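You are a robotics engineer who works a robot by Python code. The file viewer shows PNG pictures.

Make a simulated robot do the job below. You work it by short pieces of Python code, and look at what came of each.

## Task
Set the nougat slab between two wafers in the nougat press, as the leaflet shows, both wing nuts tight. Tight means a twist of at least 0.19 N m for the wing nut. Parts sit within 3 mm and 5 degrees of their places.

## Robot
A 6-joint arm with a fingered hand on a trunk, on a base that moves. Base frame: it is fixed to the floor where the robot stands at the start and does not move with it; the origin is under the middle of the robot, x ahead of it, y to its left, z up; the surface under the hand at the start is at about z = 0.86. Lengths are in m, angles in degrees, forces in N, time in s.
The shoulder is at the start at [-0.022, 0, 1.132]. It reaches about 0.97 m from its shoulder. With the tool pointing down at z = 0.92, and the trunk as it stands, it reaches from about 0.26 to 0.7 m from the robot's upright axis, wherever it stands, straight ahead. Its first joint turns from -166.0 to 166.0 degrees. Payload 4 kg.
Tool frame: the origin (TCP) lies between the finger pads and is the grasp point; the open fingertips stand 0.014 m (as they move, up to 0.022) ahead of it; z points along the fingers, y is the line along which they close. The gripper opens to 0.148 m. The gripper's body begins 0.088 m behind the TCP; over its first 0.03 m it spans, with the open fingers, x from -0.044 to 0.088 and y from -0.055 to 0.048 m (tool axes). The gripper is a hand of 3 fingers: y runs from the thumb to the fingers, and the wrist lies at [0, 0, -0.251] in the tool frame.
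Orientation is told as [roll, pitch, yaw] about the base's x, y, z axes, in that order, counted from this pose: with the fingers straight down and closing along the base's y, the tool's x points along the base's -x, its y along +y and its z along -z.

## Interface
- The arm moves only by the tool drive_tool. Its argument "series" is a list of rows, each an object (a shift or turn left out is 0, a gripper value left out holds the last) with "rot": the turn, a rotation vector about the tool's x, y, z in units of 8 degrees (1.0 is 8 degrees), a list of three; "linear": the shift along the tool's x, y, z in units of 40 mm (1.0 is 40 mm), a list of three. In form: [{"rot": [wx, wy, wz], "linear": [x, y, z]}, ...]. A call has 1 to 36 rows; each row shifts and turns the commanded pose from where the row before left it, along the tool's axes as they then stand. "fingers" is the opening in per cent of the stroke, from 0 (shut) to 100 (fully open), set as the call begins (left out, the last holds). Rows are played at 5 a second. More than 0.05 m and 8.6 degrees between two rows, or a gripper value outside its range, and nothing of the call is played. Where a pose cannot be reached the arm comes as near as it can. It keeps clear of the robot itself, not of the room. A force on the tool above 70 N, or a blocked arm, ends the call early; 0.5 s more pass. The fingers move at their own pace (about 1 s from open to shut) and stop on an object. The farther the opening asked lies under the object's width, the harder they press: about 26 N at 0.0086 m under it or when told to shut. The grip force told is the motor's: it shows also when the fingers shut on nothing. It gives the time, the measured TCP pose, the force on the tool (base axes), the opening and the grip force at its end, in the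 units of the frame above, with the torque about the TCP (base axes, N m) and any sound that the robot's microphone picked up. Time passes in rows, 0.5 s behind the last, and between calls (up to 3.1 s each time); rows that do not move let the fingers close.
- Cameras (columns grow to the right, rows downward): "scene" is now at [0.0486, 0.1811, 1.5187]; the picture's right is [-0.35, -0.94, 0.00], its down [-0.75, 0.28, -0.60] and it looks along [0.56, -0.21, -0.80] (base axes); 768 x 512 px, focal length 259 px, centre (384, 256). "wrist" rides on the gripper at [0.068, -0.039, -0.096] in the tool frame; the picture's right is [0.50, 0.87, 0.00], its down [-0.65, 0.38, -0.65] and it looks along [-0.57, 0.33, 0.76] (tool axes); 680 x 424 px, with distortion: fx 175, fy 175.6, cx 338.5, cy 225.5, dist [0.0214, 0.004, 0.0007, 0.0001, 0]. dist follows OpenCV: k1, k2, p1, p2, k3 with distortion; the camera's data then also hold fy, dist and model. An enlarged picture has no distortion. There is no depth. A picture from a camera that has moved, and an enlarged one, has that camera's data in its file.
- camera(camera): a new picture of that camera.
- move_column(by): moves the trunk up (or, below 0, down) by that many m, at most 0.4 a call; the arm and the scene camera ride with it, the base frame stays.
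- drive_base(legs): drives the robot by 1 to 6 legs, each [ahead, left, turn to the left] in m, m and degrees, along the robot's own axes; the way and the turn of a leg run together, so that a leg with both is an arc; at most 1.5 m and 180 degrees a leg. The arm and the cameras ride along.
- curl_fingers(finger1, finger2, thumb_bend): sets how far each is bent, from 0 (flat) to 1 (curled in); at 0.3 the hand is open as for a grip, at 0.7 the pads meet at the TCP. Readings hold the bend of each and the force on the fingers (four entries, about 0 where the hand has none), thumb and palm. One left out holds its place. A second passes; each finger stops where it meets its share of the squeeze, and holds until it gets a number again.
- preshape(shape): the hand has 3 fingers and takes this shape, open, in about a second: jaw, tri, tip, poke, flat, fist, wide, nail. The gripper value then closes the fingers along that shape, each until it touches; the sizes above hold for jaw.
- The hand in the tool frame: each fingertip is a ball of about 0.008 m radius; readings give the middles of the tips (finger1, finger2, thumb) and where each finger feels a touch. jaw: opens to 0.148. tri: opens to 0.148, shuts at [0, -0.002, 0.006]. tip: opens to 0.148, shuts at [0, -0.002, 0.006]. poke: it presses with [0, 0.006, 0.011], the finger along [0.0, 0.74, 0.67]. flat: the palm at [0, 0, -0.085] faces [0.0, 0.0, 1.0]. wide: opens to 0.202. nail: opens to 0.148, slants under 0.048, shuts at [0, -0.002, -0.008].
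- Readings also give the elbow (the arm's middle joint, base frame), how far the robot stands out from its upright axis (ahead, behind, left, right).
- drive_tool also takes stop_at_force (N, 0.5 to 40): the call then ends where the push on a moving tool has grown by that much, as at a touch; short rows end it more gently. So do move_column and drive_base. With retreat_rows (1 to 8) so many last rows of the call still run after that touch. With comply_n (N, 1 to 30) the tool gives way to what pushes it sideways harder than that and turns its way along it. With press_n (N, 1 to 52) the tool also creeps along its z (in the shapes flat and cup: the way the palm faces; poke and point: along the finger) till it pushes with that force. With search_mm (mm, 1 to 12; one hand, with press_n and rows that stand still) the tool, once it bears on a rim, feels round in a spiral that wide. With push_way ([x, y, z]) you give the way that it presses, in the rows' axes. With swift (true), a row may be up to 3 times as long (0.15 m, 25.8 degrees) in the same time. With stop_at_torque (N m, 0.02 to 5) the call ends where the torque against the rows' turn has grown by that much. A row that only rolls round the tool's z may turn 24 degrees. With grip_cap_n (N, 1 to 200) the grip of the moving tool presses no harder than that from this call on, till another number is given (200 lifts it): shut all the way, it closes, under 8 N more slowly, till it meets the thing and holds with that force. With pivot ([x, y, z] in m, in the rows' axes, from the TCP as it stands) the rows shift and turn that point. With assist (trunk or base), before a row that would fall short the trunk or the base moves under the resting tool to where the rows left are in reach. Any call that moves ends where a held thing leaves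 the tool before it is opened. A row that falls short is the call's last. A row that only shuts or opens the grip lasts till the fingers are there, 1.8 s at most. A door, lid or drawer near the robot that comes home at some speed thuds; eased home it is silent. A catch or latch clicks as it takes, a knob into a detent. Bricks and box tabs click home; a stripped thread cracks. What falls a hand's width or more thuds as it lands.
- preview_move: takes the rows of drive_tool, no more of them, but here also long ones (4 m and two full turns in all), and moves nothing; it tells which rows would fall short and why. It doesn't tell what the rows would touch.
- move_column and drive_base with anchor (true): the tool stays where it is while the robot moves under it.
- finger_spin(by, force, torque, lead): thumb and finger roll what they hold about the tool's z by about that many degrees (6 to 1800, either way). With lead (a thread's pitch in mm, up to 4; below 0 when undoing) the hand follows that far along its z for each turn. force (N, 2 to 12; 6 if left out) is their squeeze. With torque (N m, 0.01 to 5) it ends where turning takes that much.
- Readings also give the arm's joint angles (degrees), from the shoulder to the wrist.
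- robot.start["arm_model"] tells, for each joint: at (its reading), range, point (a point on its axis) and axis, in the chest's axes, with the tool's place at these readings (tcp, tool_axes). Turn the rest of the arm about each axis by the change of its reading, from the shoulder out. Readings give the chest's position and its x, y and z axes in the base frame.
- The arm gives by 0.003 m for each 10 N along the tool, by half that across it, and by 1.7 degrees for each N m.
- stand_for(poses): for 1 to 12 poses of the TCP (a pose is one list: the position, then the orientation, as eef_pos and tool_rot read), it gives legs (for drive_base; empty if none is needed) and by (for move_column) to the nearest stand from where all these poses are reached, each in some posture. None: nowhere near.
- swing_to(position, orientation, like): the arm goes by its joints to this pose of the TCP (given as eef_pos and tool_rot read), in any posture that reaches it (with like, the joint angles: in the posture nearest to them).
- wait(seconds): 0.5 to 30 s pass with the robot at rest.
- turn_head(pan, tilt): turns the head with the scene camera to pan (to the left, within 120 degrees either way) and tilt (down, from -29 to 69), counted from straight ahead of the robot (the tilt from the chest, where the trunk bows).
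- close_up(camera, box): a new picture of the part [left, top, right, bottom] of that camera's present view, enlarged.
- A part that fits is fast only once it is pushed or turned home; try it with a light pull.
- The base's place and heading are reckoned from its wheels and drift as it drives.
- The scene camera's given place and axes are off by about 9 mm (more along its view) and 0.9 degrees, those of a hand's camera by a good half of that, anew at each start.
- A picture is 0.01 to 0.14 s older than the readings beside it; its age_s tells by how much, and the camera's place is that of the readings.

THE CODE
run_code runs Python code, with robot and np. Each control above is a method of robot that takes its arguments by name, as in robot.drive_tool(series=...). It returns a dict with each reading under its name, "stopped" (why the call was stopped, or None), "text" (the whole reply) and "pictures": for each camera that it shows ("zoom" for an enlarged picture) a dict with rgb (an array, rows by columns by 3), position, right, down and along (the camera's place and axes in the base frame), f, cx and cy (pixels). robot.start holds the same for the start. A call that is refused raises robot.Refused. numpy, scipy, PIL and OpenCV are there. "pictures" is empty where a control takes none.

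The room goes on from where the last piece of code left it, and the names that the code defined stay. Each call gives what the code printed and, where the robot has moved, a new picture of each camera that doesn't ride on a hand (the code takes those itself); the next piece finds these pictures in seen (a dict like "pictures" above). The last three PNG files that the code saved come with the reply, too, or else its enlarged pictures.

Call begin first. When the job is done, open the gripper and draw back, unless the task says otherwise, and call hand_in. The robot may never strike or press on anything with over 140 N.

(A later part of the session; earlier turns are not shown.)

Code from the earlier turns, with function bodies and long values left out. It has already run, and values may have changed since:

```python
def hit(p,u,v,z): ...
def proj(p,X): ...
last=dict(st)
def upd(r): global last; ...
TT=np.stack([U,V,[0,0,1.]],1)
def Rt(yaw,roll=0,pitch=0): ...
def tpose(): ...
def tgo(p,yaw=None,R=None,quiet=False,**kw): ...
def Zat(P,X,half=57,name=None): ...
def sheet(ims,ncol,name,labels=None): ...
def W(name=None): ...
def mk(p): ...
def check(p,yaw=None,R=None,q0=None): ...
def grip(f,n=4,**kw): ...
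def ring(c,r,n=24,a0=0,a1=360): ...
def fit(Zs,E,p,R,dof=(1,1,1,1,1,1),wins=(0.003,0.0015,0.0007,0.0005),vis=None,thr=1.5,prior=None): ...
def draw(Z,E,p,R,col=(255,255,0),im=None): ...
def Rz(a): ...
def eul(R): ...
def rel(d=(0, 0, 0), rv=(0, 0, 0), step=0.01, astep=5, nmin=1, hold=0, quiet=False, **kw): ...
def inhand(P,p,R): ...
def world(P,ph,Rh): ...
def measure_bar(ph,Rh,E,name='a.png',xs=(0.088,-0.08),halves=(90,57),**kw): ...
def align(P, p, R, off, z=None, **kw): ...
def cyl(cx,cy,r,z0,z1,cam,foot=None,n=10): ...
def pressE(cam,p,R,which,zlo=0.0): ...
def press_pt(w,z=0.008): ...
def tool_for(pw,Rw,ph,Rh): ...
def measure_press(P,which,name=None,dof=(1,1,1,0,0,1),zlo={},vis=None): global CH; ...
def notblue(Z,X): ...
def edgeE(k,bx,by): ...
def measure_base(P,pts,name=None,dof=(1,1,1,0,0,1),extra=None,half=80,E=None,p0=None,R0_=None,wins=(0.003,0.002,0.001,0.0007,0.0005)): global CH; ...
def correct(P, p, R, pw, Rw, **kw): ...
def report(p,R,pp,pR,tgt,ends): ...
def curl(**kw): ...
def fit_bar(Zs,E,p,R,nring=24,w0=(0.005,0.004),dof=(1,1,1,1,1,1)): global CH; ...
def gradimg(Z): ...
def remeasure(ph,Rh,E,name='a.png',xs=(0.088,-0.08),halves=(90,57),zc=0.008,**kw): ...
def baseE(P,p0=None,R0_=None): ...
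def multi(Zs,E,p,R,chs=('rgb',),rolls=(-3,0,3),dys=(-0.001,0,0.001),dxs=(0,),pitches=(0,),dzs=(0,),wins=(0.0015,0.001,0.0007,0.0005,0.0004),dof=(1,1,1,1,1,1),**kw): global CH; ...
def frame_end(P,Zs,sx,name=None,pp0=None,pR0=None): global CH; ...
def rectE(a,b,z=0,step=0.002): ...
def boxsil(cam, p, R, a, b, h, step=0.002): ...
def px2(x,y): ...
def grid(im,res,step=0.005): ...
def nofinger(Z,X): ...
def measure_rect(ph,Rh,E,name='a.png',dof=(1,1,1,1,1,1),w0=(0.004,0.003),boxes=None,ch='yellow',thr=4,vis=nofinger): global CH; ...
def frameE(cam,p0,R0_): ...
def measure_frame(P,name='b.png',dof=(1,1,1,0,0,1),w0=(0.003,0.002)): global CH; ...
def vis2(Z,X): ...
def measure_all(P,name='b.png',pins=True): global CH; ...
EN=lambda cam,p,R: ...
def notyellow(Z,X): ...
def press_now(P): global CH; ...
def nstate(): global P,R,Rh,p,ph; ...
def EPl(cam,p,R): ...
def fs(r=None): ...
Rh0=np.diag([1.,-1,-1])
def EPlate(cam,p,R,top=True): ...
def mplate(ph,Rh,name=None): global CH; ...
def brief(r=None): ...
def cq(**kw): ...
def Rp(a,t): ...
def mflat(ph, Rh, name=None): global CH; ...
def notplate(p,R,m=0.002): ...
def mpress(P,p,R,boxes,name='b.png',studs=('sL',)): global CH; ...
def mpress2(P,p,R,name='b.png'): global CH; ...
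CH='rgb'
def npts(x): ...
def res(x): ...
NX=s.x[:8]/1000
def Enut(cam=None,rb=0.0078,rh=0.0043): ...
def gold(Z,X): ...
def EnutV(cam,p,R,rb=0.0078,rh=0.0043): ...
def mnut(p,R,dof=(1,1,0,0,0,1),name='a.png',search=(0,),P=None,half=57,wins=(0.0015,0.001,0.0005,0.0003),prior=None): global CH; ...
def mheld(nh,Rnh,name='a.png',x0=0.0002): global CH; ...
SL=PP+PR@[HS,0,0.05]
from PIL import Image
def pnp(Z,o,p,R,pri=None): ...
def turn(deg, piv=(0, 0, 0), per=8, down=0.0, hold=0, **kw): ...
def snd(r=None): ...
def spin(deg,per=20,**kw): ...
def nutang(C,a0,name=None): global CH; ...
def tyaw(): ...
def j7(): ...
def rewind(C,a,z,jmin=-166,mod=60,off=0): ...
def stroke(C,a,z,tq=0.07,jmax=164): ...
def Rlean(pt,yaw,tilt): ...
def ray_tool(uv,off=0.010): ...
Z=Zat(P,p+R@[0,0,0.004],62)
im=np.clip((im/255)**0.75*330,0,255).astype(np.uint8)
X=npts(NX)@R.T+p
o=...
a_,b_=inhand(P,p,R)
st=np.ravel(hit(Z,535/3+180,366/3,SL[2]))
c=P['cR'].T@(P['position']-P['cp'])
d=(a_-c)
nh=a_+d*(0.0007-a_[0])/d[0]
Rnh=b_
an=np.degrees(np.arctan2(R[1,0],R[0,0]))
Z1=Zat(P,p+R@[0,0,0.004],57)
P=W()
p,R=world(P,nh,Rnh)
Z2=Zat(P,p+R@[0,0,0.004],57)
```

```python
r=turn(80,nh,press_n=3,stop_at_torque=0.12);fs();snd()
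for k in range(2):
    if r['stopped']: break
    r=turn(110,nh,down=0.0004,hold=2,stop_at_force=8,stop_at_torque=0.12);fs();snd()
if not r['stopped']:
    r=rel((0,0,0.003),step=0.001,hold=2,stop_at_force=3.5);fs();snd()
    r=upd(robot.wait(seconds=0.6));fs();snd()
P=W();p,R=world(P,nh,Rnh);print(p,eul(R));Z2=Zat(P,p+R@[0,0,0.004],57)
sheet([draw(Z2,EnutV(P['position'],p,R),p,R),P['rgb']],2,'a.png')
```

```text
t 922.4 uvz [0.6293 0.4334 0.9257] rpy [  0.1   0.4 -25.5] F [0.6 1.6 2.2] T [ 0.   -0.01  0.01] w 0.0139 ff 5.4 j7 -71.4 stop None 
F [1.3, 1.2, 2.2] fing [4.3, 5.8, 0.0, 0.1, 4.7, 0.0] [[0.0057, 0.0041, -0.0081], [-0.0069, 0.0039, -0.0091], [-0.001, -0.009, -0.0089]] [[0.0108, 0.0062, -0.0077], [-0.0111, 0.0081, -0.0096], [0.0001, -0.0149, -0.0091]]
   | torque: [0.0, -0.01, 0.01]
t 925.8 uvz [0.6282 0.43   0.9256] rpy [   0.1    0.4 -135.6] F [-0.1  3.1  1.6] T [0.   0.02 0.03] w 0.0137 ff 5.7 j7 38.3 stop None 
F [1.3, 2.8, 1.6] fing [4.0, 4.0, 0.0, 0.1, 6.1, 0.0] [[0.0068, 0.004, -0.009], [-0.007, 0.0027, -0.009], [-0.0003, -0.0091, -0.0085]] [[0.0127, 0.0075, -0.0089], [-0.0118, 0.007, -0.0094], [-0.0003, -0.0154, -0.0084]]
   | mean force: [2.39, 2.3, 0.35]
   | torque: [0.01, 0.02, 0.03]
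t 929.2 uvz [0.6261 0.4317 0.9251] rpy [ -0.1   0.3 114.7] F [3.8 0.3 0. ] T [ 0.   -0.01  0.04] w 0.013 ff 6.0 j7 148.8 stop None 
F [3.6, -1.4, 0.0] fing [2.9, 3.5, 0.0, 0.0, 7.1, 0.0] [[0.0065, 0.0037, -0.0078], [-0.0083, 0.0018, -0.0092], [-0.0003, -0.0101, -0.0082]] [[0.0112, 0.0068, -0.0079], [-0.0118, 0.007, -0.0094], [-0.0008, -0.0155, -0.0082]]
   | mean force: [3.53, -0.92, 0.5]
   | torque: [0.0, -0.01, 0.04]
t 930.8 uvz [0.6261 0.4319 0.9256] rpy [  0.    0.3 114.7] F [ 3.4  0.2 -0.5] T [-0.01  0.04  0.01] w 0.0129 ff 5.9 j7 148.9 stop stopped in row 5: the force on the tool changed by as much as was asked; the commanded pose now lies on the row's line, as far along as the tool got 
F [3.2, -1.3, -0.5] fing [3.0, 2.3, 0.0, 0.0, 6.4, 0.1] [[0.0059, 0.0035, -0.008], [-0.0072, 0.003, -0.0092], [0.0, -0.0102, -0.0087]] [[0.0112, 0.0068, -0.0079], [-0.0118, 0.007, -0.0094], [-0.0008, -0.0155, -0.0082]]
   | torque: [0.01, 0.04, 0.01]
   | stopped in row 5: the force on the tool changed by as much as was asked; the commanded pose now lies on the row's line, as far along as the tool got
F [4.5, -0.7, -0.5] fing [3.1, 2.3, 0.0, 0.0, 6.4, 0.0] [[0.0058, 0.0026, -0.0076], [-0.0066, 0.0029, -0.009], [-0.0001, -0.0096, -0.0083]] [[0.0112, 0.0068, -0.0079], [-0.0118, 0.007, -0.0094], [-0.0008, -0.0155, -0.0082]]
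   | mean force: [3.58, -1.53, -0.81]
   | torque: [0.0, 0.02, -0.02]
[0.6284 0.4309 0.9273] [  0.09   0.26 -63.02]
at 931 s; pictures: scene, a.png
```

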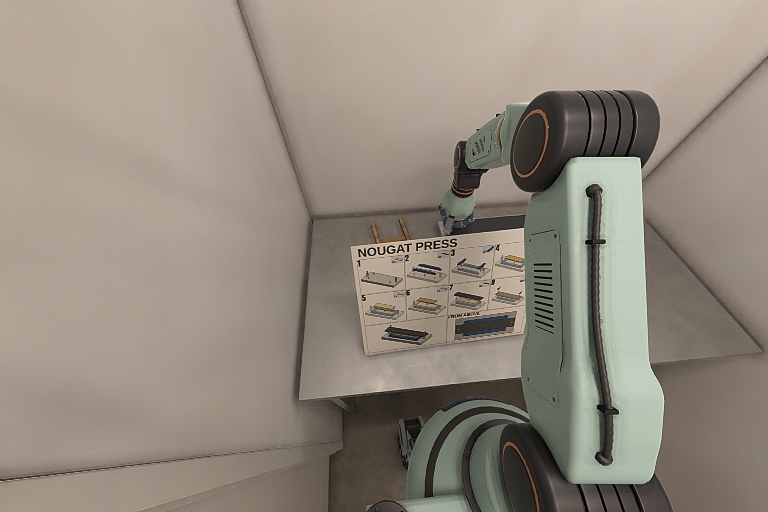

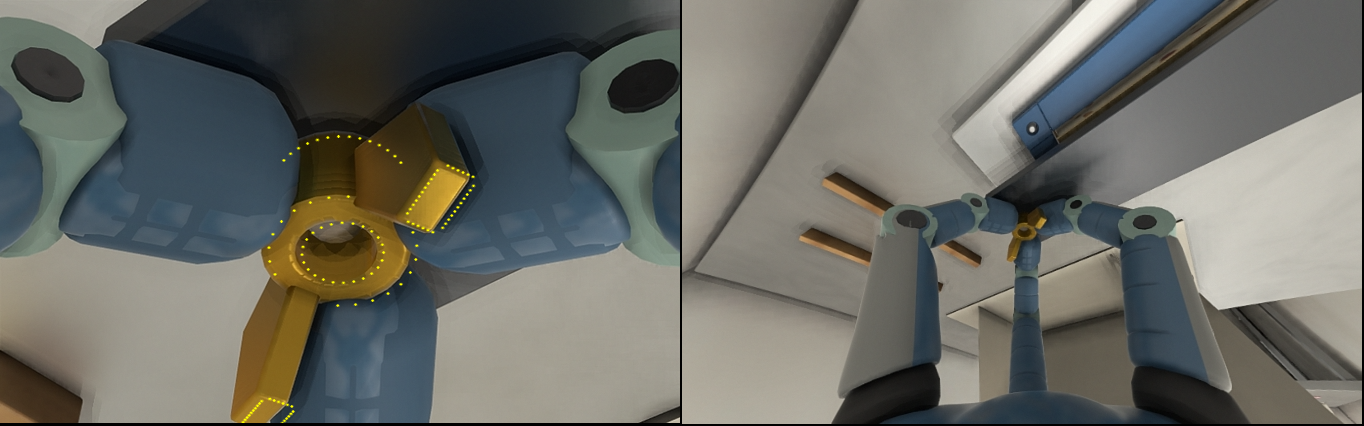

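```python
r=rel((0.0012,-0.0004,0),step=0.001,hold=1)
r=grip(30,n=4,grip_cap_n=30);fs()
r=rel((0,0,0.04),step=0.008)
r=upd(robot.preshape(shape='jaw'));r=grip(42,n=4)
C2=np.array([0.6285,0.4312,0.9275])
r=tgo((C2[0],C2[1],0.955),yaw=tyaw(),step=0.006,astep=2)
a,p,im=nutang(C2,-63);ims=[im];tot=300;z=0.9455
for k in range(5):
    a1,stp=stroke(C2,a,z,tq=0.06)
    C2[2]=max(0.9231,C2[2]-0.001)
    a2,p,im=nutang(C2,a1);ims.append(im);tot+=(a-a1)+((a1-a2+180)%360-180);a=a2;print('total',tot)
    z=max(0.9425,z-0.001)
    if stp: break
sheet(ims,2,'a.png')
```

```text
t 932.1 uvz [0.6263 0.4318 0.9273] rpy [ -0.1   0.3 114.9] F [ 1.6  0.6 -0.9] T [-0.    0.03 -0.04] w 0.0128 ff 6.5 j7 148.7 stop None 
F [-0.4, 0.2, -0.1] fing [0.0, 0.0, 0.0, 0.1, 0.0, 0.0] None [[0.0257, 0.0151, -0.0081], [-0.0258, 0.0148, -0.0083], [0.001, -0.03, -0.008]]
t 935.3 uvz [0.6258 0.4304 0.9667] rpy [ -0.2   0.3 114.9] F [-0.4 -0.2  0.7] T [ 0.    0.   -0.02] w 0.0426 ff 0.2 j7 148.7 stop None 
t 939.5 uvz [0.6301 0.4325 0.9548] rpy [  0.4  -0.  115. ] F [-0.2  0.2 -1.2] T [-0.01  0.05  0.  ] w 0.0627 ff 0.1 j7 148.8 stop None 
nut [0.6288 0.4316 0.9295] -65.1 (100, 0.064, 0.95)
t 942.7 uvz [0.6301 0.4325 0.9557] rpy [ 0.2  0.  54.7] F [ 0.2 -0.1 -0.2] T [0.03 0.01 0.01] w 0.0627 ff 0.1 j7 -151.3 stop None 
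t 943.8 uvz [0.6264 0.4313 0.9457] rpy [ 0.2  0.1 55. ] F [ 1.2  0.6 -0.1] T [0. 0. 0.] w 0.0627 ff 0.0 j7 -151.8 stop None 
t 947.6 uvz [0.6271 0.4306 0.9445] rpy [ -0.1   0.  -13.9] F [ 0.5  0.4 -1.3] T [-0.04 -0.01  0.01] w 0.0269 ff 0.1 j7 -82.6 stop stopped in row 7: the held thing left the tool; the commanded pose is now the measured one 
F [0.6, 0.1, -1.3] fing [0.0, 0.1, 0.0, 0.0, 0.0, 0.0] None [[0.0179, 0.0098, 0.0049], [-0.0191, 0.0095, 0.0066], [0.0008, -0.0211, 0.0053]]
   | torque: [-0.04, 0.01, 0.01]
   | stopped in row 7: the held thing left the tool; the commanded pose is now the measured one
t 951.5 uvz [0.6268 0.4305 0.9447] rpy [-0.1  0.1 99.4] F [-0.7  2.1 -0.2] T [ 0.02 -0.    0.05] w 0.0244 ff 0.0 j7 164.0 stop None 
F [0.3, 2.2, -0.2] fing [0.0, 0.6, 0.0, 0.0, 1.6, 0.1] [None, [-0.012, 0.0142, 0.0062], [0.0062, -0.0172, 0.0062]] [[0.0179, 0.0099, 0.0057], [-0.0191, 0.0095, 0.0066], [0.0003, -0.0201, 0.0062]]
   | torque: [0.02, -0.01, 0.05]
nut [0.6281 0.4308 0.9278] -21.0 (117, 0.071, 0.91)
total 615.9531272372112
t 956.1 uvz [0.6287 0.4308 0.9444] rpy [ 0.1  0.  38.9] F [-0.3 -0.3  1.1] T [-0.01 -0.02 -0.01] w 0.0631 ff 0.0 j7 -135.6 stop None 
t 956.4 uvz [0.6286 0.4307 0.9444] rpy [ 0.1  0.  38.8] F [-0.4 -0.6 -0.9] T [-0.    0.03  0.01] w 0.0631 ff 0.0 j7 -135.5 stop None 
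t 962.6 uvz [0.6276 0.4306 0.9453] rpy [-0.1  0.1 99.7] F [-0.4 -0.4 -0.3] T [ 0.   -0.01  0.01] w 0.0245 ff 0.0 j7 163.8 stop None 
F [-0.5, -0.2, -0.3] fing [0.7, 0.0, 0.0, 0.0, 0.1, 0.0] [[0.0104, 0.0142, 0.0058], None, None] [[0.0172, 0.0107, 0.0063], [-0.017, 0.01, 0.0061], [0.0, -0.0192, 0.0055]]
   | torque: [0.0, -0.01, 0.01]
nut [0.6276 0.4308 0.9253] 44.9 (120, 0.127, 0.82)
total 910.0680460651937
t 967.2 uvz [0.6262 0.43   0.9446] rpy [ 0.   0.  44.9] F [-1.   0.5 -0.1] T [0.   0.01 0.02] w 0.0618 ff 0.1 j7 -141.5 stop None 
t 967.7 uvz [0.6286 0.4313 0.9443] rpy [ 0.   0.  44.8] F [-0.2  0.  -1.1] T [ 0.02 -0.02  0.01] w 0.0618 ff 0.1 j7 -141.3 stop None 
t 974.3 uvz [0.6294 0.4327 0.9427] rpy [ 0.1 -0.1 99.5] F [-1.3 -0.3 -0.4] T [-0.01  0.04  0.02] w 0.0249 ff 0.0 j7 164.0 stop None 
F [-1.3, 0.3, -0.4] fing [0.3, 1.2, 0.1, 0.0, 0.0, 0.1] [None, [-0.0168, 0.0032, 0.0066], None] [[0.0183, 0.0102, 0.0063], [-0.0168, 0.0097, 0.0062], [0.0, -0.0201, 0.006]]
   | torque: [0.01, 0.04, 0.02]
nut [0.6274 0.4326 0.9229] 98.6 (121, 0.12, 0.84)
total 1216.2905877390097
t 978.9 uvz [0.6295 0.4325 0.943 ] rpy [-0.  -0.1 38.8] F [-0.6 -0.6 -0.4] T [0.   0.02 0.04] w 0.0618 ff 0.1 j7 -135.3 stop None 
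t 979.3 uvz [0.6278 0.4312 0.9432] rpy [-0.1 -0.1 38.6] F [-0.8  0.3 -0.3] T [ 0.   -0.01  0.  ] w 0.0618 ff 0.1 j7 -135.2 stop None 
t 982.2 uvz [0.6288 0.4313 0.9439] rpy [ 0.  -0.2 15.9] F [ 1.2 -1.2  0.9] T [0.02 0.02 0.01] w 0.0247 ff 0.1 j7 -112.4 stop stopped in row 3: the held thing left the tool; the commanded pose is now the measured one 
F [0.5, -1.6, 0.9] fing [0.1, 0.7, 0.0, 0.0, 0.0, 0.0] [None, [-0.0114, 0.0144, 0.0055], None] [[0.0166, 0.0107, 0.0061], [-0.0183, 0.0101, 0.0063], [-0.0001, -0.0206, 0.0067]]
   | torque: [0.03, 0.01, 0.01]
   | stopped in row 3: the held thing left the tool; the commanded pose is now the measured one
t 986.4 uvz [0.6279 0.4336 0.9433] rpy [ -0.1  -0.2 134.1] F [-0.6  0.6 -0.6] T [ 0.01 -0.03  0.03] w 0.025 ff 0.0 j7 129.2 stop stopped in row 18: the torque grew by the amount asked; the commanded pose is now the measured one 
F [-0.3, 0.8, -0.6] fing [0.0, 0.1, 0.0, 0.0, 1.5, 0.1] [None, None, [0.0062, -0.0185, 0.0065]] [[0.0166, 0.0107, 0.0061], [-0.018, 0.0111, 0.0061], [0.0, -0.0198, 0.0062]]
   | torque: [0.0, -0.03, 0.03]
   | stopped in row 18: the torque grew by the amount asked; the commanded pose is now the measured one
nut [0.6286 0.4306 0.9239] -157.6 (115, 0.057, 0.88)
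total 1472.5122968527817
at 988 s; pictures: scene, a.png
```

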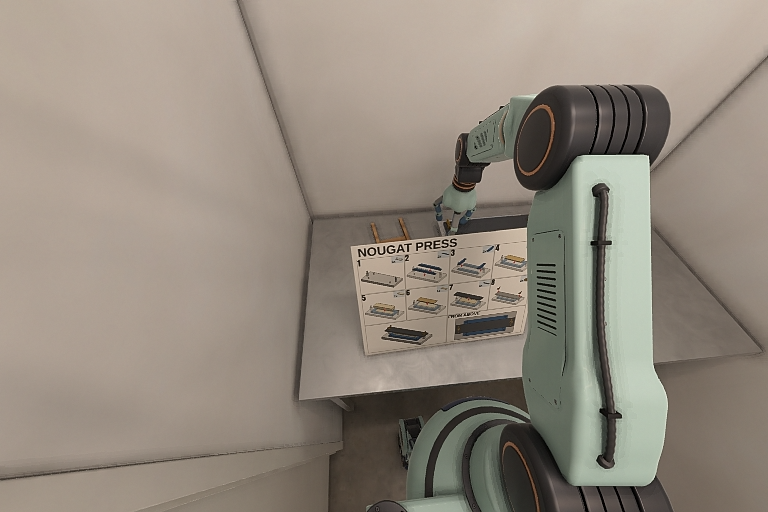

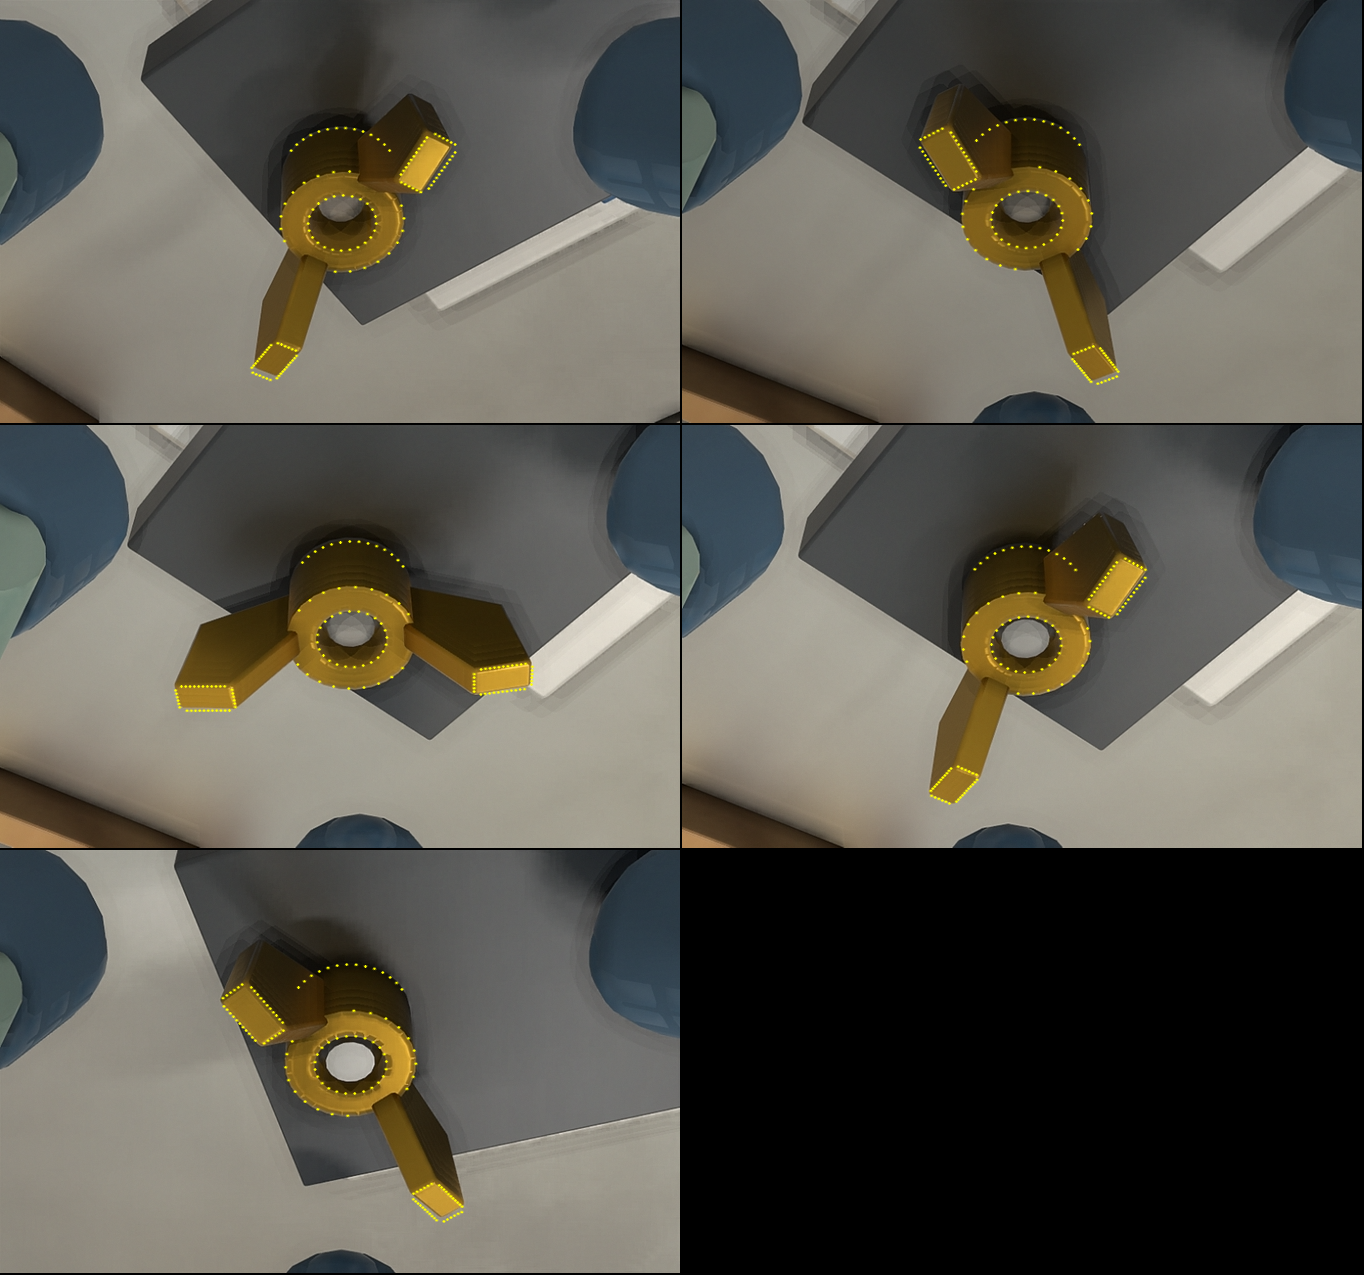

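```python
PIV=np.array([0,0.0102,0])
def couple_setup(C,a,z=0.9425):
    y0=tyaw();yaw=y0+((a-120-y0+90)%180-90)
    j=j7()-(yaw-y0)
    if j>60: yaw+=180
    elif j<-150: yaw-=180
    r=rel((0,0,0.018),step=0.008,quiet=True)
    if abs(yaw-y0)>1: spin(y0-yaw,per=20)
    grip(17,n=4)
    tp=np.array([C[0],C[1],0])-Rt(yaw)@PIV
    tgo((tp[0],tp[1],z+0.018),yaw=yaw,step=0.005,astep=2)
    r=tgo((tp[0],tp[1],z),yaw=yaw,step=0.003,astep=2,stop_at_force=4);fs()
    P,Z,p,R,nh,Rnh=mnut(np.array([C[0],C[1],0.9231]),Rz(a),search=(0,-0.0012,0.0012),name=None)
    return P,Z,p,R,nh,Rnh
def tq(n=4):
    T=[];Fm=[];ff=[]
    for i in range(n):
        r=upd(robot.wait(seconds=0.5));T.append(r['torque']);Fm.append(r['mean force']);ff.append(r['finger forces'])
    T=np.mean(T,0);Fm=np.mean(Fm,0);ff=np.mean(ff,0)
    _,R=tpose();arm=TT@(R@PIV)
    Tz=T[2]-np.cross(arm,Fm)[2]
    print('  Tz(TCP) %.3f  Tz(stud) %.3f'%(T[2],Tz),'F',Fm.round(1),'ff',ff.round(1),last.get('touch'));return Tz
C2=np.array([0.6285,0.4312,0.9231]);A2=-157.6
P,Z,p,R,nh,Rnh=couple_setup(C2,A2);tq(3)
sheet([draw(Z,EnutV(P['position'],p,R),p,R),P['rgb']],2,'a.png')
```

```text
t 990.5 uvz [0.6293 0.4331 0.9603] rpy [ -0.2   0.2 -97.2] F [-0.3  1.2 -1.1] T [-0.02  0.02  0.02] w 0.0625 ff 0.1 j7 0.6 stop None 
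t 993.1 uvz [0.6159 0.4312 0.961 ] rpy [ -0.1   0.1 -97.9] F [ 0.5  0.  -0.1] T [0.02 0.03 0.02] w 0.0238 ff 0.1 j7 1.1 stop None 
t 995.0 uvz [0.6194 0.4341 0.9446] rpy [  0.   -0.1 -97.7] F [-1.5  0.1  0.1] T [-0.04  0.    0.  ] w 0.0238 ff 0.0 j7 1.3 stop None 
F [-1.3, 0.7, 0.1] fing [0.0, 0.0, 0.1, 0.0, 0.0, 0.0] None [[0.0168, 0.0102, 0.0064], [-0.0179, 0.0104, 0.0056], [0.0, -0.0193, 0.0062]]
nut [0.6281 0.43   0.9231] [   0.      0.   -157.72] (104, 0.084, 0.99) hand [-0.81  9.09 21.72] [  -0.13   -0.1  -119.92]
  Tz(TCP) -0.003  Tz(stud) -0.005 F [0.  0.2 0.2] ff [0.  0.  0.  0.  0.1 0.1] None
at 997 s; pictures: scene, a.png
```

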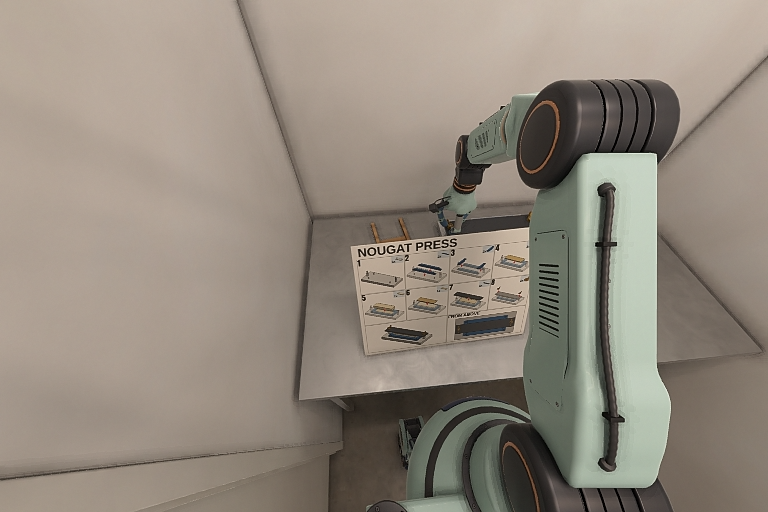

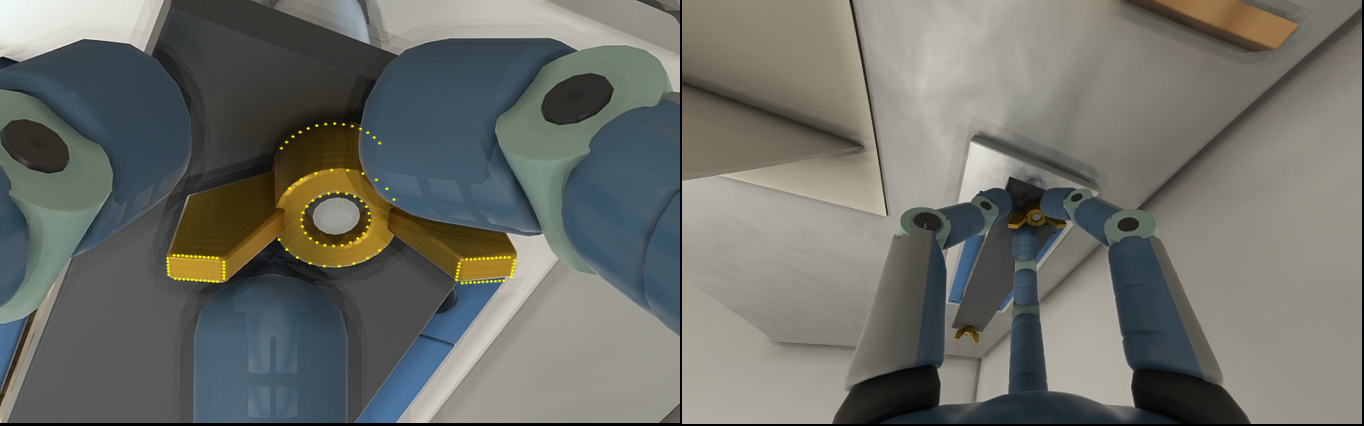

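```python
d=P['cR']@(nh-np.array([0,0.0102,0.0195]));r=rel(d,step=0.001,hold=1);fs()
r=turn(28,PIV,per=7);T=tq(3)
for i in range(10):
    r=turn(5,PIV,per=2.5);T=tq(3)
    if T>0.14 or (r['stopped'] and 'left the tool' not in r['stopped']): break
snd(r)
P=W();Z=Zat(P,C2+[0,0,0.01],62)
sheet([Z['rgb'],P['rgb']],2,'a.png')
```

```text
t 997.4 uvz [0.6196 0.4316 0.9412] rpy [  0.   -0.1 -97.7] F [-0.5  0.5 -0.2] T [ 0.   -0.01  0.03] w 0.0238 ff 0.1 j7 1.2 stop None 
F [-0.2, 0.7, -0.2] fing [0.1, 0.0, 0.0, 0.0, 0.1, 0.0] None [[0.0168, 0.0102, 0.0064], [-0.0179, 0.0104, 0.0056], [0.0, -0.0193, 0.0062]]
t 998.7 uvz [0.6197 0.4381 0.9409] rpy [   0.    -0.2 -125.7] F [-0.8  0.7  0. ] T [0.   0.   0.01] w 0.0238 ff 0.0 j7 29.8 stop None 
  Tz(TCP) 0.037  Tz(stud) 0.034 F [-0.2  0.8  0. ] ff [1.  0.2 0.  0.1 0.1 0.1] [[0.0162, 0.0184, 0.0037], None, None]
t 1000.9 uvz [0.621  0.4394 0.9415] rpy [  -0.2   -0.2 -130.3] F [-0.2  1.3 -0.4] T [-0.    0.01  0.06] w 0.0256 ff 0.0 j7 34.7 stop None 
  Tz(TCP) 0.060  Tz(stud) 0.049 F [ 0.5  1.4 -0.5] ff [2.5 1.3 0.  0.  0.  0.1] [[0.0184, 0.0167, 0.0017], [-0.0149, 0.005, 0.006], None]
t 1003.1 uvz [0.6216 0.439  0.941 ] rpy [   0.    -0.3 -135. ] F [0.3 3.  0.2] T [-0.03 -0.    0.19] w 0.0249 ff 0.1 j7 39.3 stop None 
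  Tz(TCP) 0.193  Tz(stud) 0.172 F [1.3 2.8 0.1] ff [6.1 2.9 0.  0.  0.  0. ] [[0.0189, 0.0159, 0.0028], [-0.0158, 0.005, 0.0063], None]
   | torque: [-0.03, 0.01, 0.19]
at 1005 s; pictures: scene, a.png
```

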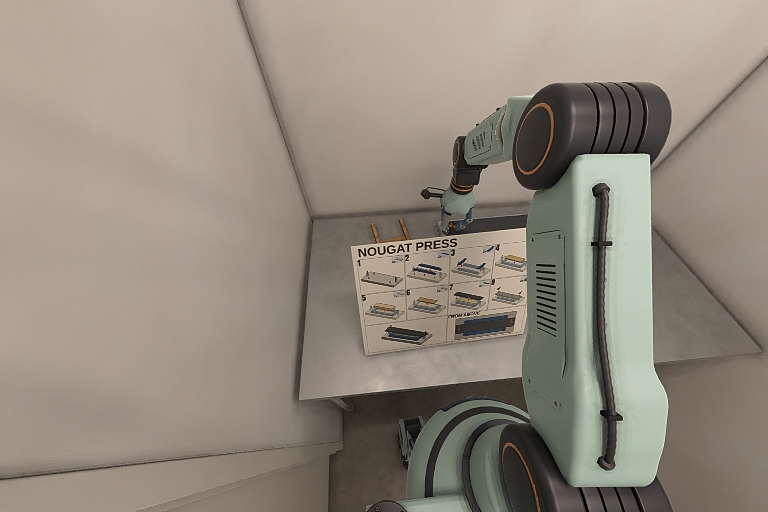

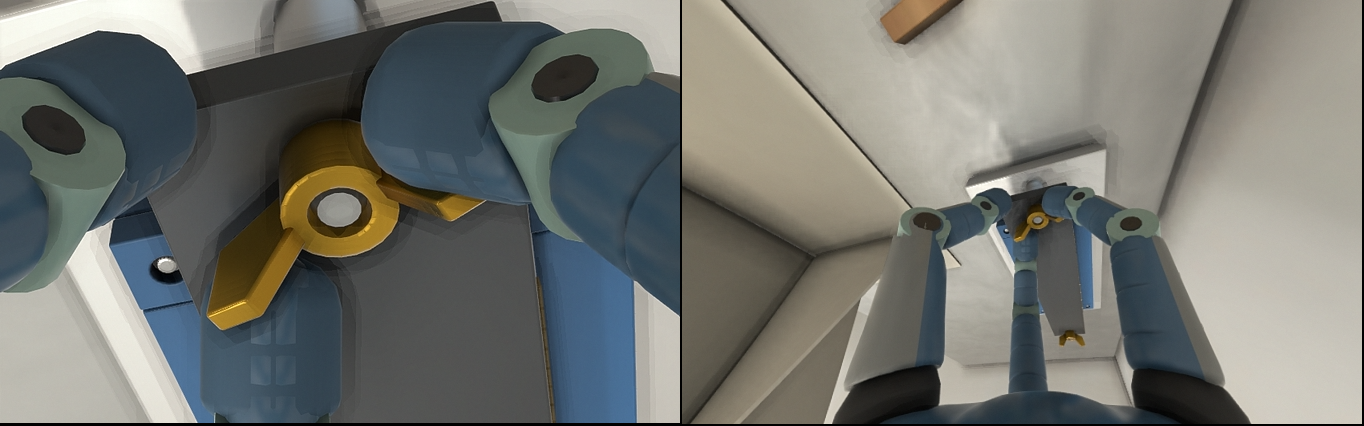

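```python
def nang(C,a):
    global CH
    P=W();Z=Zat(P,C+[0,0,0.01],57);CH='rgb';best=None
    for da in (0,-3,3,-6):
        for dx,dy in ((0,0),(0.001,0),(-0.001,0),(0,0.001),(0,-0.001)):
            try: p1,R1,q=fit([Z],EnutV(P['position'],C,Rz(a+da)),C+[dx,dy,0],Rz(a+da),dof=(1,1,1,0,0,1),wins=(0.0012,0.0006,0.0004),vis=notblue,thr=5,prior=lambda pp,RR:(pp-C)*300)
            except Exception: continue
            if best is None or q[0]*q[2]>best[0]: best=(q[0]*q[2],p1,R1,q)
    a=np.degrees(np.arctan2(best[2][1,0],best[2][0,0]));print('  nut angle %.1f'%a,best[3]);return a
a=nang(C2,-161)
for i in range(10):
    r=turn(1.5,PIV,per=1.5);snd(r) if 'crack' in r['text'] else None
    T=tq(4);a=nang(C2,a)
    if T>0.265 or (r['stopped'] and 'left the tool' not in r['stopped']): break
T=tq(6)
P=W();Z=Zat(P,C2+[0,0,0.01],62)
sheet([Z['rgb'],P['rgb']],2,'a.png');print(r['text'])
```

```text
nut angle -159.7 (86, 0.089, 0.94)
t 1005.2 uvz [0.6217 0.4392 0.9411] rpy [   0.    -0.2 -136.5] F [ 1.4  3.3 -1. ] T [ 0.01 -0.03  0.19] w 0.0254 ff 0.1 j7 40.7 stop None 
  Tz(TCP) 0.172  Tz(stud) 0.150 F [1.7 2.1 0.2] ff [5.3 3.1 0.  0.  0.  0. ] [[0.0193, 0.0152, 0.0024], [-0.0163, 0.0043, 0.0057], None]
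  nut angle -172.3 (81, 0.039, 0.9)
t 1007.9 uvz [0.622  0.4393 0.9412] rpy [   0.1   -0.2 -138.2] F [ 0.5  0.7 -1.1] T [ 0.01 -0.07  0.19] w 0.0253 ff 0.0 j7 42.6 stop None 
  Tz(TCP) 0.165  Tz(stud) 0.161 F [ 0.2  0.7 -0. ] ff [4.8 4.1 0.  0.  0.  0. ] [[0.02, 0.0144, 0.0025], [-0.0158, 0.0047, 0.0063], None]
  nut angle -172.9 (80, 0.052, 0.89)
t 1010.5 uvz [0.6223 0.4394 0.9401] rpy [   0.2    0.1 -139.5] F [-0.5  0.8 -0.4] T [-0.   -0.02  0.18] w 0.0247 ff 0.1 j7 43.8 stop None 
  Tz(TCP) 0.178  Tz(stud) 0.173 F [ 0.5  0.2 -0.5] ff [4.9 4.7 0.  0.  0.  0. ] [[0.021, 0.014, 0.001], [-0.0159, 0.0041, 0.006], None]
  nut angle -173.7 (82, 0.049, 0.9)
t 1013.2 uvz [0.6225 0.4395 0.9403] rpy [   0.4    0.1 -140.9] F [0.7 0.7 0.1] T [ 0.02 -0.01  0.16] w 0.0238 ff 0.1 j7 45.2 stop None 
  Tz(TCP) 0.178  Tz(stud) 0.177 F [ 0.   0.  -1.3] ff [4.9 4.8 0.  0.1 0.1 0. ] [[0.0208, 0.0161, 0.002], [-0.0144, 0.005, 0.0061], None]
  nut angle -177.2 (81, 0.047, 0.91)
t 1015.7 uvz [0.6225 0.4396 0.9402] rpy [   0.2    0.1 -142.7] F [ 0.7 -0.5 -2. ] T [ 0.01 -0.05  0.18] w 0.0244 ff 0.0 j7 47.1 stop None 
  Tz(TCP) 0.198  Tz(stud) 0.191 F [ 0.6  0.3 -1.4] ff [5.3 4.8 0.  0.  0.  0. ] [[0.0198, 0.0162, 0.0023], [-0.0155, 0.0049, 0.0061], None]
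  nut angle -176.8 (84, 0.046, 0.89)
t 1018.4 uvz [0.6221 0.4389 0.941 ] rpy [   0.1    0.1 -144.3] F [ 0.5  0.1 -0.6] T [-0.03 -0.03  0.2 ] w 0.025 ff 0.1 j7 48.6 stop None 
  Tz(TCP) 0.205  Tz(stud) 0.202 F [ 0.3 -0.   0.2] ff [5.5 5.4 0.  0.1 0.  0. ] [[0.0212, 0.0157, 0.0011], [-0.0152, 0.006, 0.0058], None]
  nut angle -178.8 (81, 0.059, 0.9)
t 1020.9 uvz [0.6221 0.4391 0.9412] rpy [   0.2   -0.1 -145.4] F [ 0.8 -0.1 -0.2] T [-0.   -0.04  0.18] w 0.0247 ff 0.0 j7 49.8 stop None 
  Tz(TCP) 0.222  Tz(stud) 0.217 F [ 0.4  0.6 -0.5] ff [5.7 5.2 0.  0.  0.  0. ] [[0.0196, 0.0156, 0.0022], [-0.0155, 0.0052, 0.0058], None]
  nut angle -179.7 (85, 0.061, 0.84)
t 1023.6 uvz [0.6222 0.4392 0.9412] rpy [   0.3    0.  -147. ] F [-0.3  0.5 -1.7] T [-0.03 -0.03  0.22] w 0.025 ff 0.1 j7 51.6 stop None 
  Tz(TCP) 0.188  Tz(stud) 0.185 F [ 0.2 -0.  -0.5] ff [5.4 5.3 0.  0.  0.  0. ] [[0.0202, 0.0147, 0.0011], [-0.0159, 0.0039, 0.0065], None]
  nut angle 177.2 (75, 0.038, 0.91)
t 1026.2 uvz [0.6231 0.4402 0.9415] rpy [   0.3    0.  -148.7] F [ 0.8 -0.9 -0.4] T [-0.04 -0.02  0.22] w 0.0254 ff 0.0 j7 53.3 stop None 
  Tz(TCP) 0.232  Tz(stud) 0.230 F [0.2 0.3 0.5] ff [5.9 5.8 0.1 0.1 0.  0.1] [[0.0214, 0.0147, 0.0011], [-0.0164, 0.0048, 0.0063], None]
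  nut angle 176.7 (77, 0.044, 0.9)
t 1029.0 uvz [0.6232 0.441  0.9401] rpy [   0.1   -0.2 -150.2] F [-0.6 -0.4  0.6] T [-0.05 -0.    0.2 ] w 0.0247 ff 0.1 j7 55.0 stop None 
  Tz(TCP) 0.230  Tz(stud) 0.236 F [-0.6 -0.2 -0. ] ff [5.9 6.3 0.  0.  0.  0. ] [[0.0199, 0.015, 0.0003], [-0.0157, 0.0054, 0.0042], None]
  nut angle 175.3 (78, 0.043, 0.92)
  Tz(TCP) 0.210  Tz(stud) 0.218 F [-0.8 -0.1 -0.1] ff [5.9 6.3 0.  0.  0.  0. ] [[0.0202, 0.015, 0.002], [-0.0162, 0.0051, 0.0063], None]
time_s: 1029.0
eef_pos: [0.7535, 0.1232, 0.9401]
tool_rot: [0.1, -0.2, -176.2]
ft_force: [-0.7, -0.1, 0.6]
torque: [-0.05, 0.02, 0.2]
width: 0.0247
finger_force: 0.1
shape: jaw
bend: [0.63, 0.63, 0.63]
finger forces: [5.7, 6.4, 0.1, 0.0, 0.1, 0.0]
fingertips: [[0.0175, 0.01, 0.0058], [-0.0177, 0.0108, 0.006], [0.0002, -0.0213, 0.0056]]
touch: [[0.0203, 0.0147, 0.0009], [-0.0159, 0.0053, 0.0056], -]
joint angles: [4.4, 43.1, 0.0, 84.1, 0.0, 48.6, 55.0]
elbow: [0.5114, 0.2767, 1.3907]
joints allow a turn about the tool's z of: [110.0, -220.0]
trunk travel left (down, up): [-0.313, 0.004]
robot x, y, heading: [0.2626, 0.4221, -26.5]
stands out: [0.637, 0.26, 0.34, 0.26]
chest position: [0.2266, 0.4403, 1.1677]
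chest axes: [[0.8899, -0.4501, -0.0742], [0.4514, 0.8923, 0.0001], [0.0662, -0.0336, 0.9972]]
head pan, tilt: [-5.1, 55.1]
at 1034 s; pictures: scene, a.png
```

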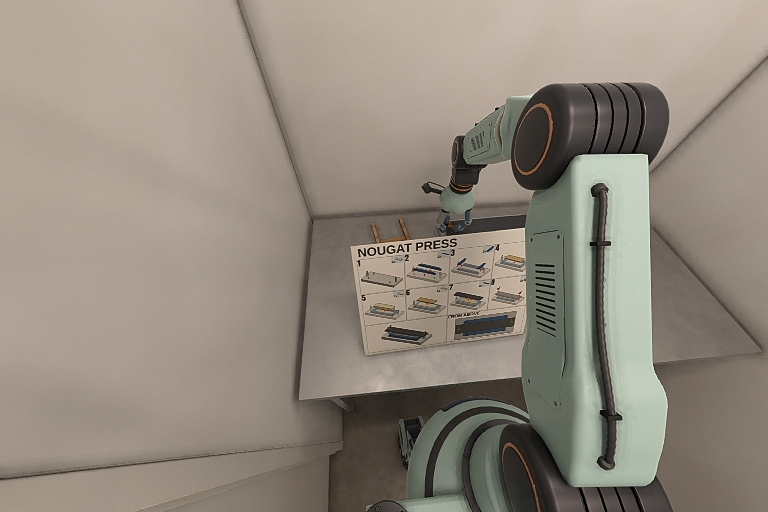

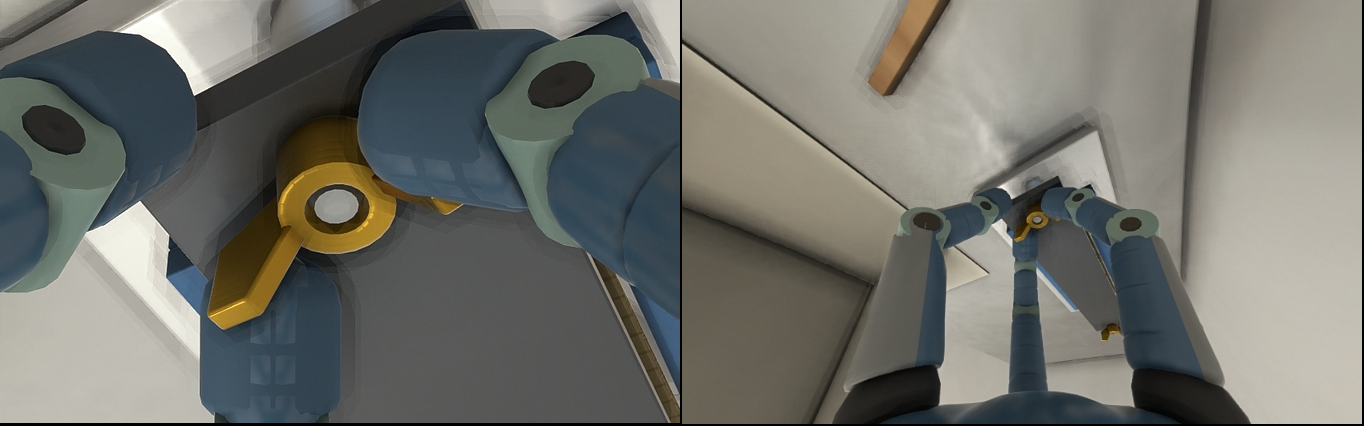

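```python
for i in range(6):
    r=turn(3,PIV,per=1.5);snd(r) if ('crack' in r['text'] or 'sound' in r['text']) else None
    T=tq(6);a=nang(C2,a-2.5)
    if T>0.28 or (r['stopped'] and 'left the tool' not in r['stopped']): break
T=tq(6)
r=turn(-25,PIV,per=5);tq(3);A2=nang(C2,a)
P=W();Z=Zat(P,C2+[0,0,0.01],62)
sheet([Z['rgb'],P['rgb']],2,'a.png')
```

```text
t 1034.7 uvz [0.6233 0.441  0.9399] rpy [   0.3    0.  -153.1] F [ 0.4 -0.5  0.5] T [-0.04 -0.01  0.26] w 0.0251 ff 0.1 j7 57.9 stop None 
  Tz(TCP) 0.233  Tz(stud) 0.228 F [ 0.5  0.1 -0.1] ff [6.4 6.2 0.  0.  0.  0. ] [[0.02, 0.0148, 0.0015], [-0.0163, 0.0043, 0.0069], None]
  nut angle 172.7 (80, 0.048, 0.93)
t 1038.6 uvz [0.6236 0.4414 0.9403] rpy [   0.5   -0.2 -155.9] F [ 0.5  0.1 -1.2] T [-0.01 -0.03  0.28] w 0.0252 ff 0.0 j7 60.8 stop None 
  Tz(TCP) 0.260  Tz(stud) 0.254 F [ 0.6 -0.  -2. ] ff [6.8 6.5 0.  0.1 0.  0. ] [[0.0194, 0.0149, 0.0021], [-0.0162, 0.0051, 0.0055], None]
  nut angle 169.7 (81, 0.058, 0.94)
t 1042.3 uvz [0.625  0.4404 0.9401] rpy [   0.5   -0.1 -158.8] F [ 0.2 -0.2 -1.4] T [-0.   -0.02  0.25] w 0.0252 ff 0.0 j7 63.8 stop None 
  Tz(TCP) 0.277  Tz(stud) 0.269 F [ 0.7 -0.  -0.1] ff [7.2 7.  0.  0.  0.  0.1] [[0.0204, 0.0159, 0.0008], [-0.0161, 0.0054, 0.0064], None]
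  nut angle 166.8 (80, 0.053, 0.89)
t 1046.1 uvz [0.6246 0.4421 0.9419] rpy [   0.3    0.  -162.1] F [0.7 0.4 0.2] T [-0.06 -0.02  0.27] w 0.025 ff 0.0 j7 66.8 stop None 
  Tz(TCP) 0.267  Tz(stud) 0.260 F [ 0.7 -0.1  0.1] ff [7.7 7.5 0.  0.1 0.  0. ] [[0.0209, 0.0153, 0.0016], [-0.0159, 0.005, 0.0059], None]
  nut angle 163.8 (82, 0.046, 0.91)
t 1050.0 uvz [0.625  0.4413 0.9411] rpy [   0.3   -0.3 -165.1] F [1.1 0.7 2.7] T [-0.05 -0.03  0.31] w 0.0246 ff 0.1 j7 70.0 stop None 
  Tz(TCP) 0.320  Tz(stud) 0.309 F [ 1.1 -0.4  1.8] ff [7.8 7.7 0.  0.  0.  0. ] [[0.0198, 0.0148, 0.0015], [-0.0158, 0.0048, 0.0059], None]
  nut angle 160.7 (78, 0.043, 0.92)
  Tz(TCP) 0.300  Tz(stud) 0.294 F [ 0.5 -0.5  0.9] ff [7.8 8.  0.1 0.1 0.  0. ] [[0.021, 0.0155, 0.001], [-0.0164, 0.0052, 0.0056], None]
t 1057.6 uvz [0.6233 0.4398 0.9404] rpy [   0.3   -0.4 -140.5] F [0.5 0.5 0.4] T [ 0.06 -0.05  0.02] w 0.0233 ff 0.0 j7 45.2 stop None 
  Tz(TCP) 0.007  Tz(stud) 0.004 F [0.3 0.  0.2] ff [0.1 0.  0.  0.  0.  0. ] None
  nut angle 162.8 (84, 0.079, 0.88)
at 1059 s; pictures: scene, a.png
```

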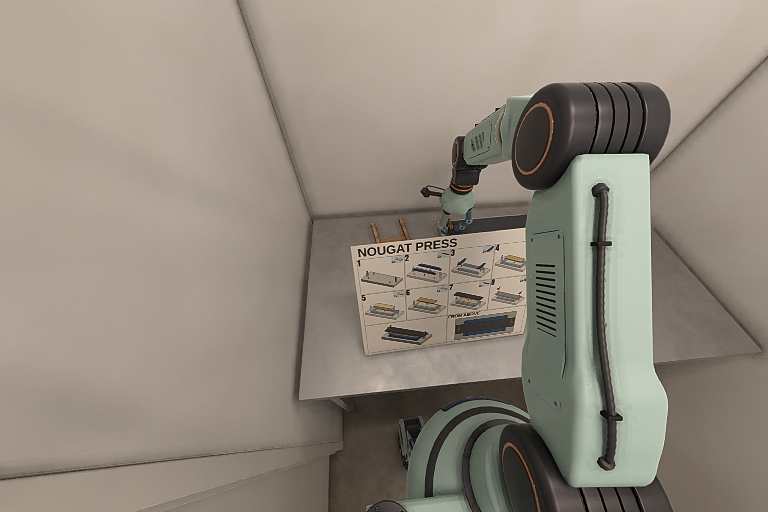

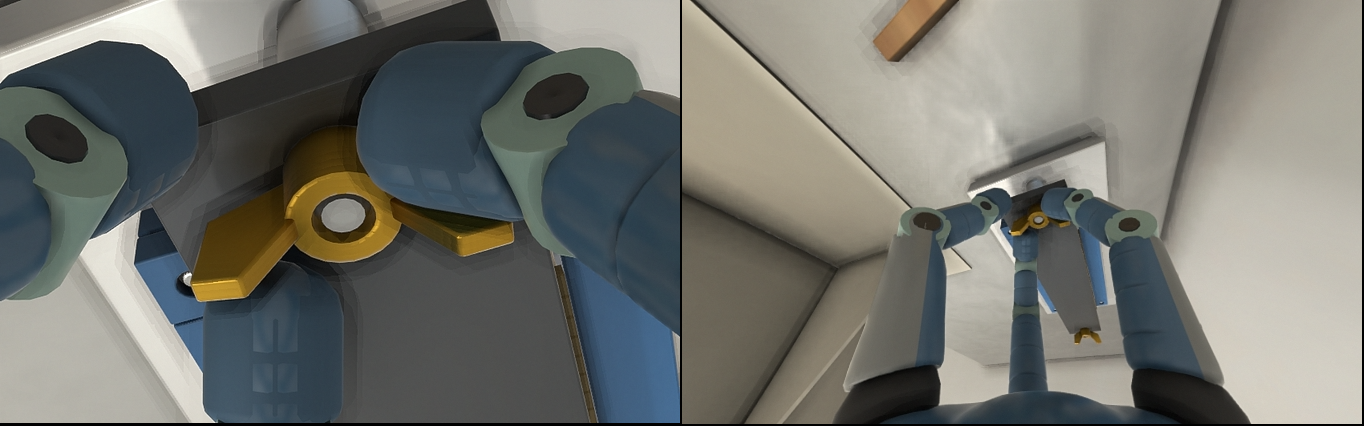

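```python
r=rel((0,0,0.035),step=0.008)
A2=nang(C2,A2)
C1=np.array([0.6308,0.1675,0.9231])
r=tgo((0.622,0.17,0.976),yaw=-131,step=0.02)
A1=nang(C1,168.9)
r=tgo((0.622,0.17,0.960),yaw=-131,step=0.01)
P,Z,p,R,nh,Rnh=couple_setup(C1,A1);tq(3)
d=P['cR']@(nh-np.array([0,0.0095,0.0195]));r=rel(d,step=0.001,hold=1);fs()
r=turn(28,PIV,per=7);T=tq(3)
a=A1
for i in range(12):
    r=turn(4,PIV,per=2);snd(r) if ('crack' in r['text'] or 'sound' in r['text']) else None
    T=tq(4)
    if T>0.20 or (r['stopped'] and 'left the tool' not in r['stopped']): break
P=W();Z=Zat(P,C1+[0,0,0.01],62)
sheet([Z['rgb'],P['rgb']],2,'a.png')
```

```text
t 1060.5 uvz [0.6216 0.4391 0.9759] rpy [   0.3   -0.4 -140.7] F [ 0.1 -0.7 -0.9] T [ 0.02 -0.06  0.02] w 0.0246 ff 0.0 j7 45.4 stop None 
  nut angle 173.7 (84, 0.058, 0.9)
t 1063.9 uvz [0.6224 0.1707 0.9753] rpy [  -0.3    0.3 -131.1] F [ 0.8 -0.7 -0.3] T [ 0.04  0.02 -0.01] w 0.0246 ff 0.1 j7 10.5 stop None 
  nut angle 168.0 (89, 0.056, 0.94)
t 1064.8 uvz [0.6234 0.1692 0.9604] rpy [   0.4    0.  -130.5] F [-0.1  0.9  0.5] T [0.02 0.04 0.03] w 0.0246 ff 0.1 j7 10.2 stop None 
t 1066.3 uvz [0.6223 0.1685 0.9765] rpy [   0.3    0.1 -132.1] F [ 0.7 -0.7 -0.5] T [ 0.05  0.01 -0.02] w 0.0246 ff 0.0 j7 11.7 stop None 
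t 1068.2 uvz [0.6222 0.1751 0.9604] rpy [   0.    -0.2 -132.1] F [-0.2  1.3 -0.1] T [-0.02  0.01  0.02] w 0.0246 ff 0.0 j7 12.3 stop None 
t 1069.8 uvz [0.6225 0.1738 0.9435] rpy [   0.    -0.2 -132.1] F [-0.  -0.1 -0.3] T [-0.01 -0.   -0.04] w 0.0246 ff 0.0 j7 12.2 stop None 
F [-0.1, -0.1, -0.3] fing [0.1, 0.0, 0.1, 0.1, 0.1, 0.1] None [[0.0167, 0.0107, 0.0062], [-0.0179, 0.0102, 0.0067], [0.0002, -0.0213, 0.0056]]
nut [0.632  0.1671 0.9231] [  0.     0.   169.27] (112, 0.108, 0.96) hand [ 0.11 10.13 21.88] [  -0.17   -0.12 -121.34]
  Tz(TCP) -0.003  Tz(stud) -0.005 F [ 0.2  0.1 -0.2] ff [0. 0. 0. 0. 0. 0.] None
t 1072.2 uvz [0.624  0.1747 0.9415] rpy [   0.1   -0.2 -132.1] F [-0.2  0.2 -0.1] T [-0.02  0.01 -0.01] w 0.0246 ff 0.1 j7 12.2 stop None 
F [-0.1, 0.3, -0.1] fing [0.0, 0.0, 0.0, 0.0, 0.1, 0.1] None [[0.0167, 0.0107, 0.0062], [-0.0179, 0.0102, 0.0067], [0.0002, -0.0213, 0.0056]]
t 1073.4 uvz [0.6294 0.1772 0.9417] rpy [  -0.1   -0.3 -160. ] F [1.1 0.7 0.9] T [0.03 0.01 0.03] w 0.0246 ff 0.0 j7 40.6 stop None 
  Tz(TCP) 0.023  Tz(stud) 0.021 F [ 0.4  1.  -0. ] ff [1.3 0.1 0.  0.1 0.  0. ] [[0.0161, 0.0175, 0.0049], None, None]
t 1075.8 uvz [0.6298 0.1776 0.942 ] rpy [   0.    -0.2 -163.9] F [0.9 1.9 1. ] T [ 0.05 -0.01  0.09] w 0.0249 ff 0.1 j7 44.5 stop None 
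  Tz(TCP) 0.090  Tz(stud) 0.074 F [ 2.   2.  -0.1] ff [3.6 0.8 0.  0.  0.  0. ] [[0.0176, 0.0163, 0.0032], [-0.0146, 0.0037, 0.0058], None]
t 1078.7 uvz [0.6292 0.1772 0.9418] rpy [   0.    -0.2 -167.9] F [ 1.3  3.1 -0.5] T [ 0.02 -0.    0.14] w 0.0255 ff 0.1 j7 48.5 stop None 
  Tz(TCP) 0.110  Tz(stud) 0.092 F [2.1 1.1 0.1] ff [4.2 2.1 0.  0.  0.  0. ] [[0.0185, 0.0151, 0.0025], [-0.0147, 0.0048, 0.0057], None]
t 1081.6 uvz [0.6303 0.176  0.9411] rpy [   0.2   -0.1 -171.6] F [1.  1.4 2. ] T [-0.01 -0.06  0.15] w 0.0247 ff 0.1 j7 52.3 stop None 
  Tz(TCP) 0.167  Tz(stud) 0.163 F [ 0.3 -0.4  0.9] ff [4.3 4.4 0.  0.  0.  0. ] [[0.0205, 0.0161, 0.0015], [-0.0154, 0.0055, 0.0063], None]
t 1084.5 uvz [0.6315 0.1783 0.9419] rpy [  -0.1    0.1 -175.6] F [-2.3 -0.7 -0.4] T [-0.05  0.04  0.16] w 0.025 ff 0.0 j7 56.1 stop None 
  Tz(TCP) 0.155  Tz(stud) 0.174 F [-1.7  0.6  0.3] ff [4.8 5.6 0.  0.  0.  0. ] [[0.0189, 0.0136, 0.0028], [-0.0168, 0.0056, 0.006], None]
t 1087.4 uvz [0.6317 0.1785 0.9417] rpy [  -0.2   -0.3 -179.6] F [-3.   0.4  0.1] T [-0.07  0.    0.2 ] w 0.026 ff 0.1 j7 60.3 stop None 
  Tz(TCP) 0.203  Tz(stud) 0.217 F [-1.3  0.6  0.6] ff [5.4 6.2 0.  0.  0.  0. ] [[0.0199, 0.0146, 0.0028], [-0.0166, 0.0047, 0.0066], None]
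at 1089 s; pictures: scene, a.png
```

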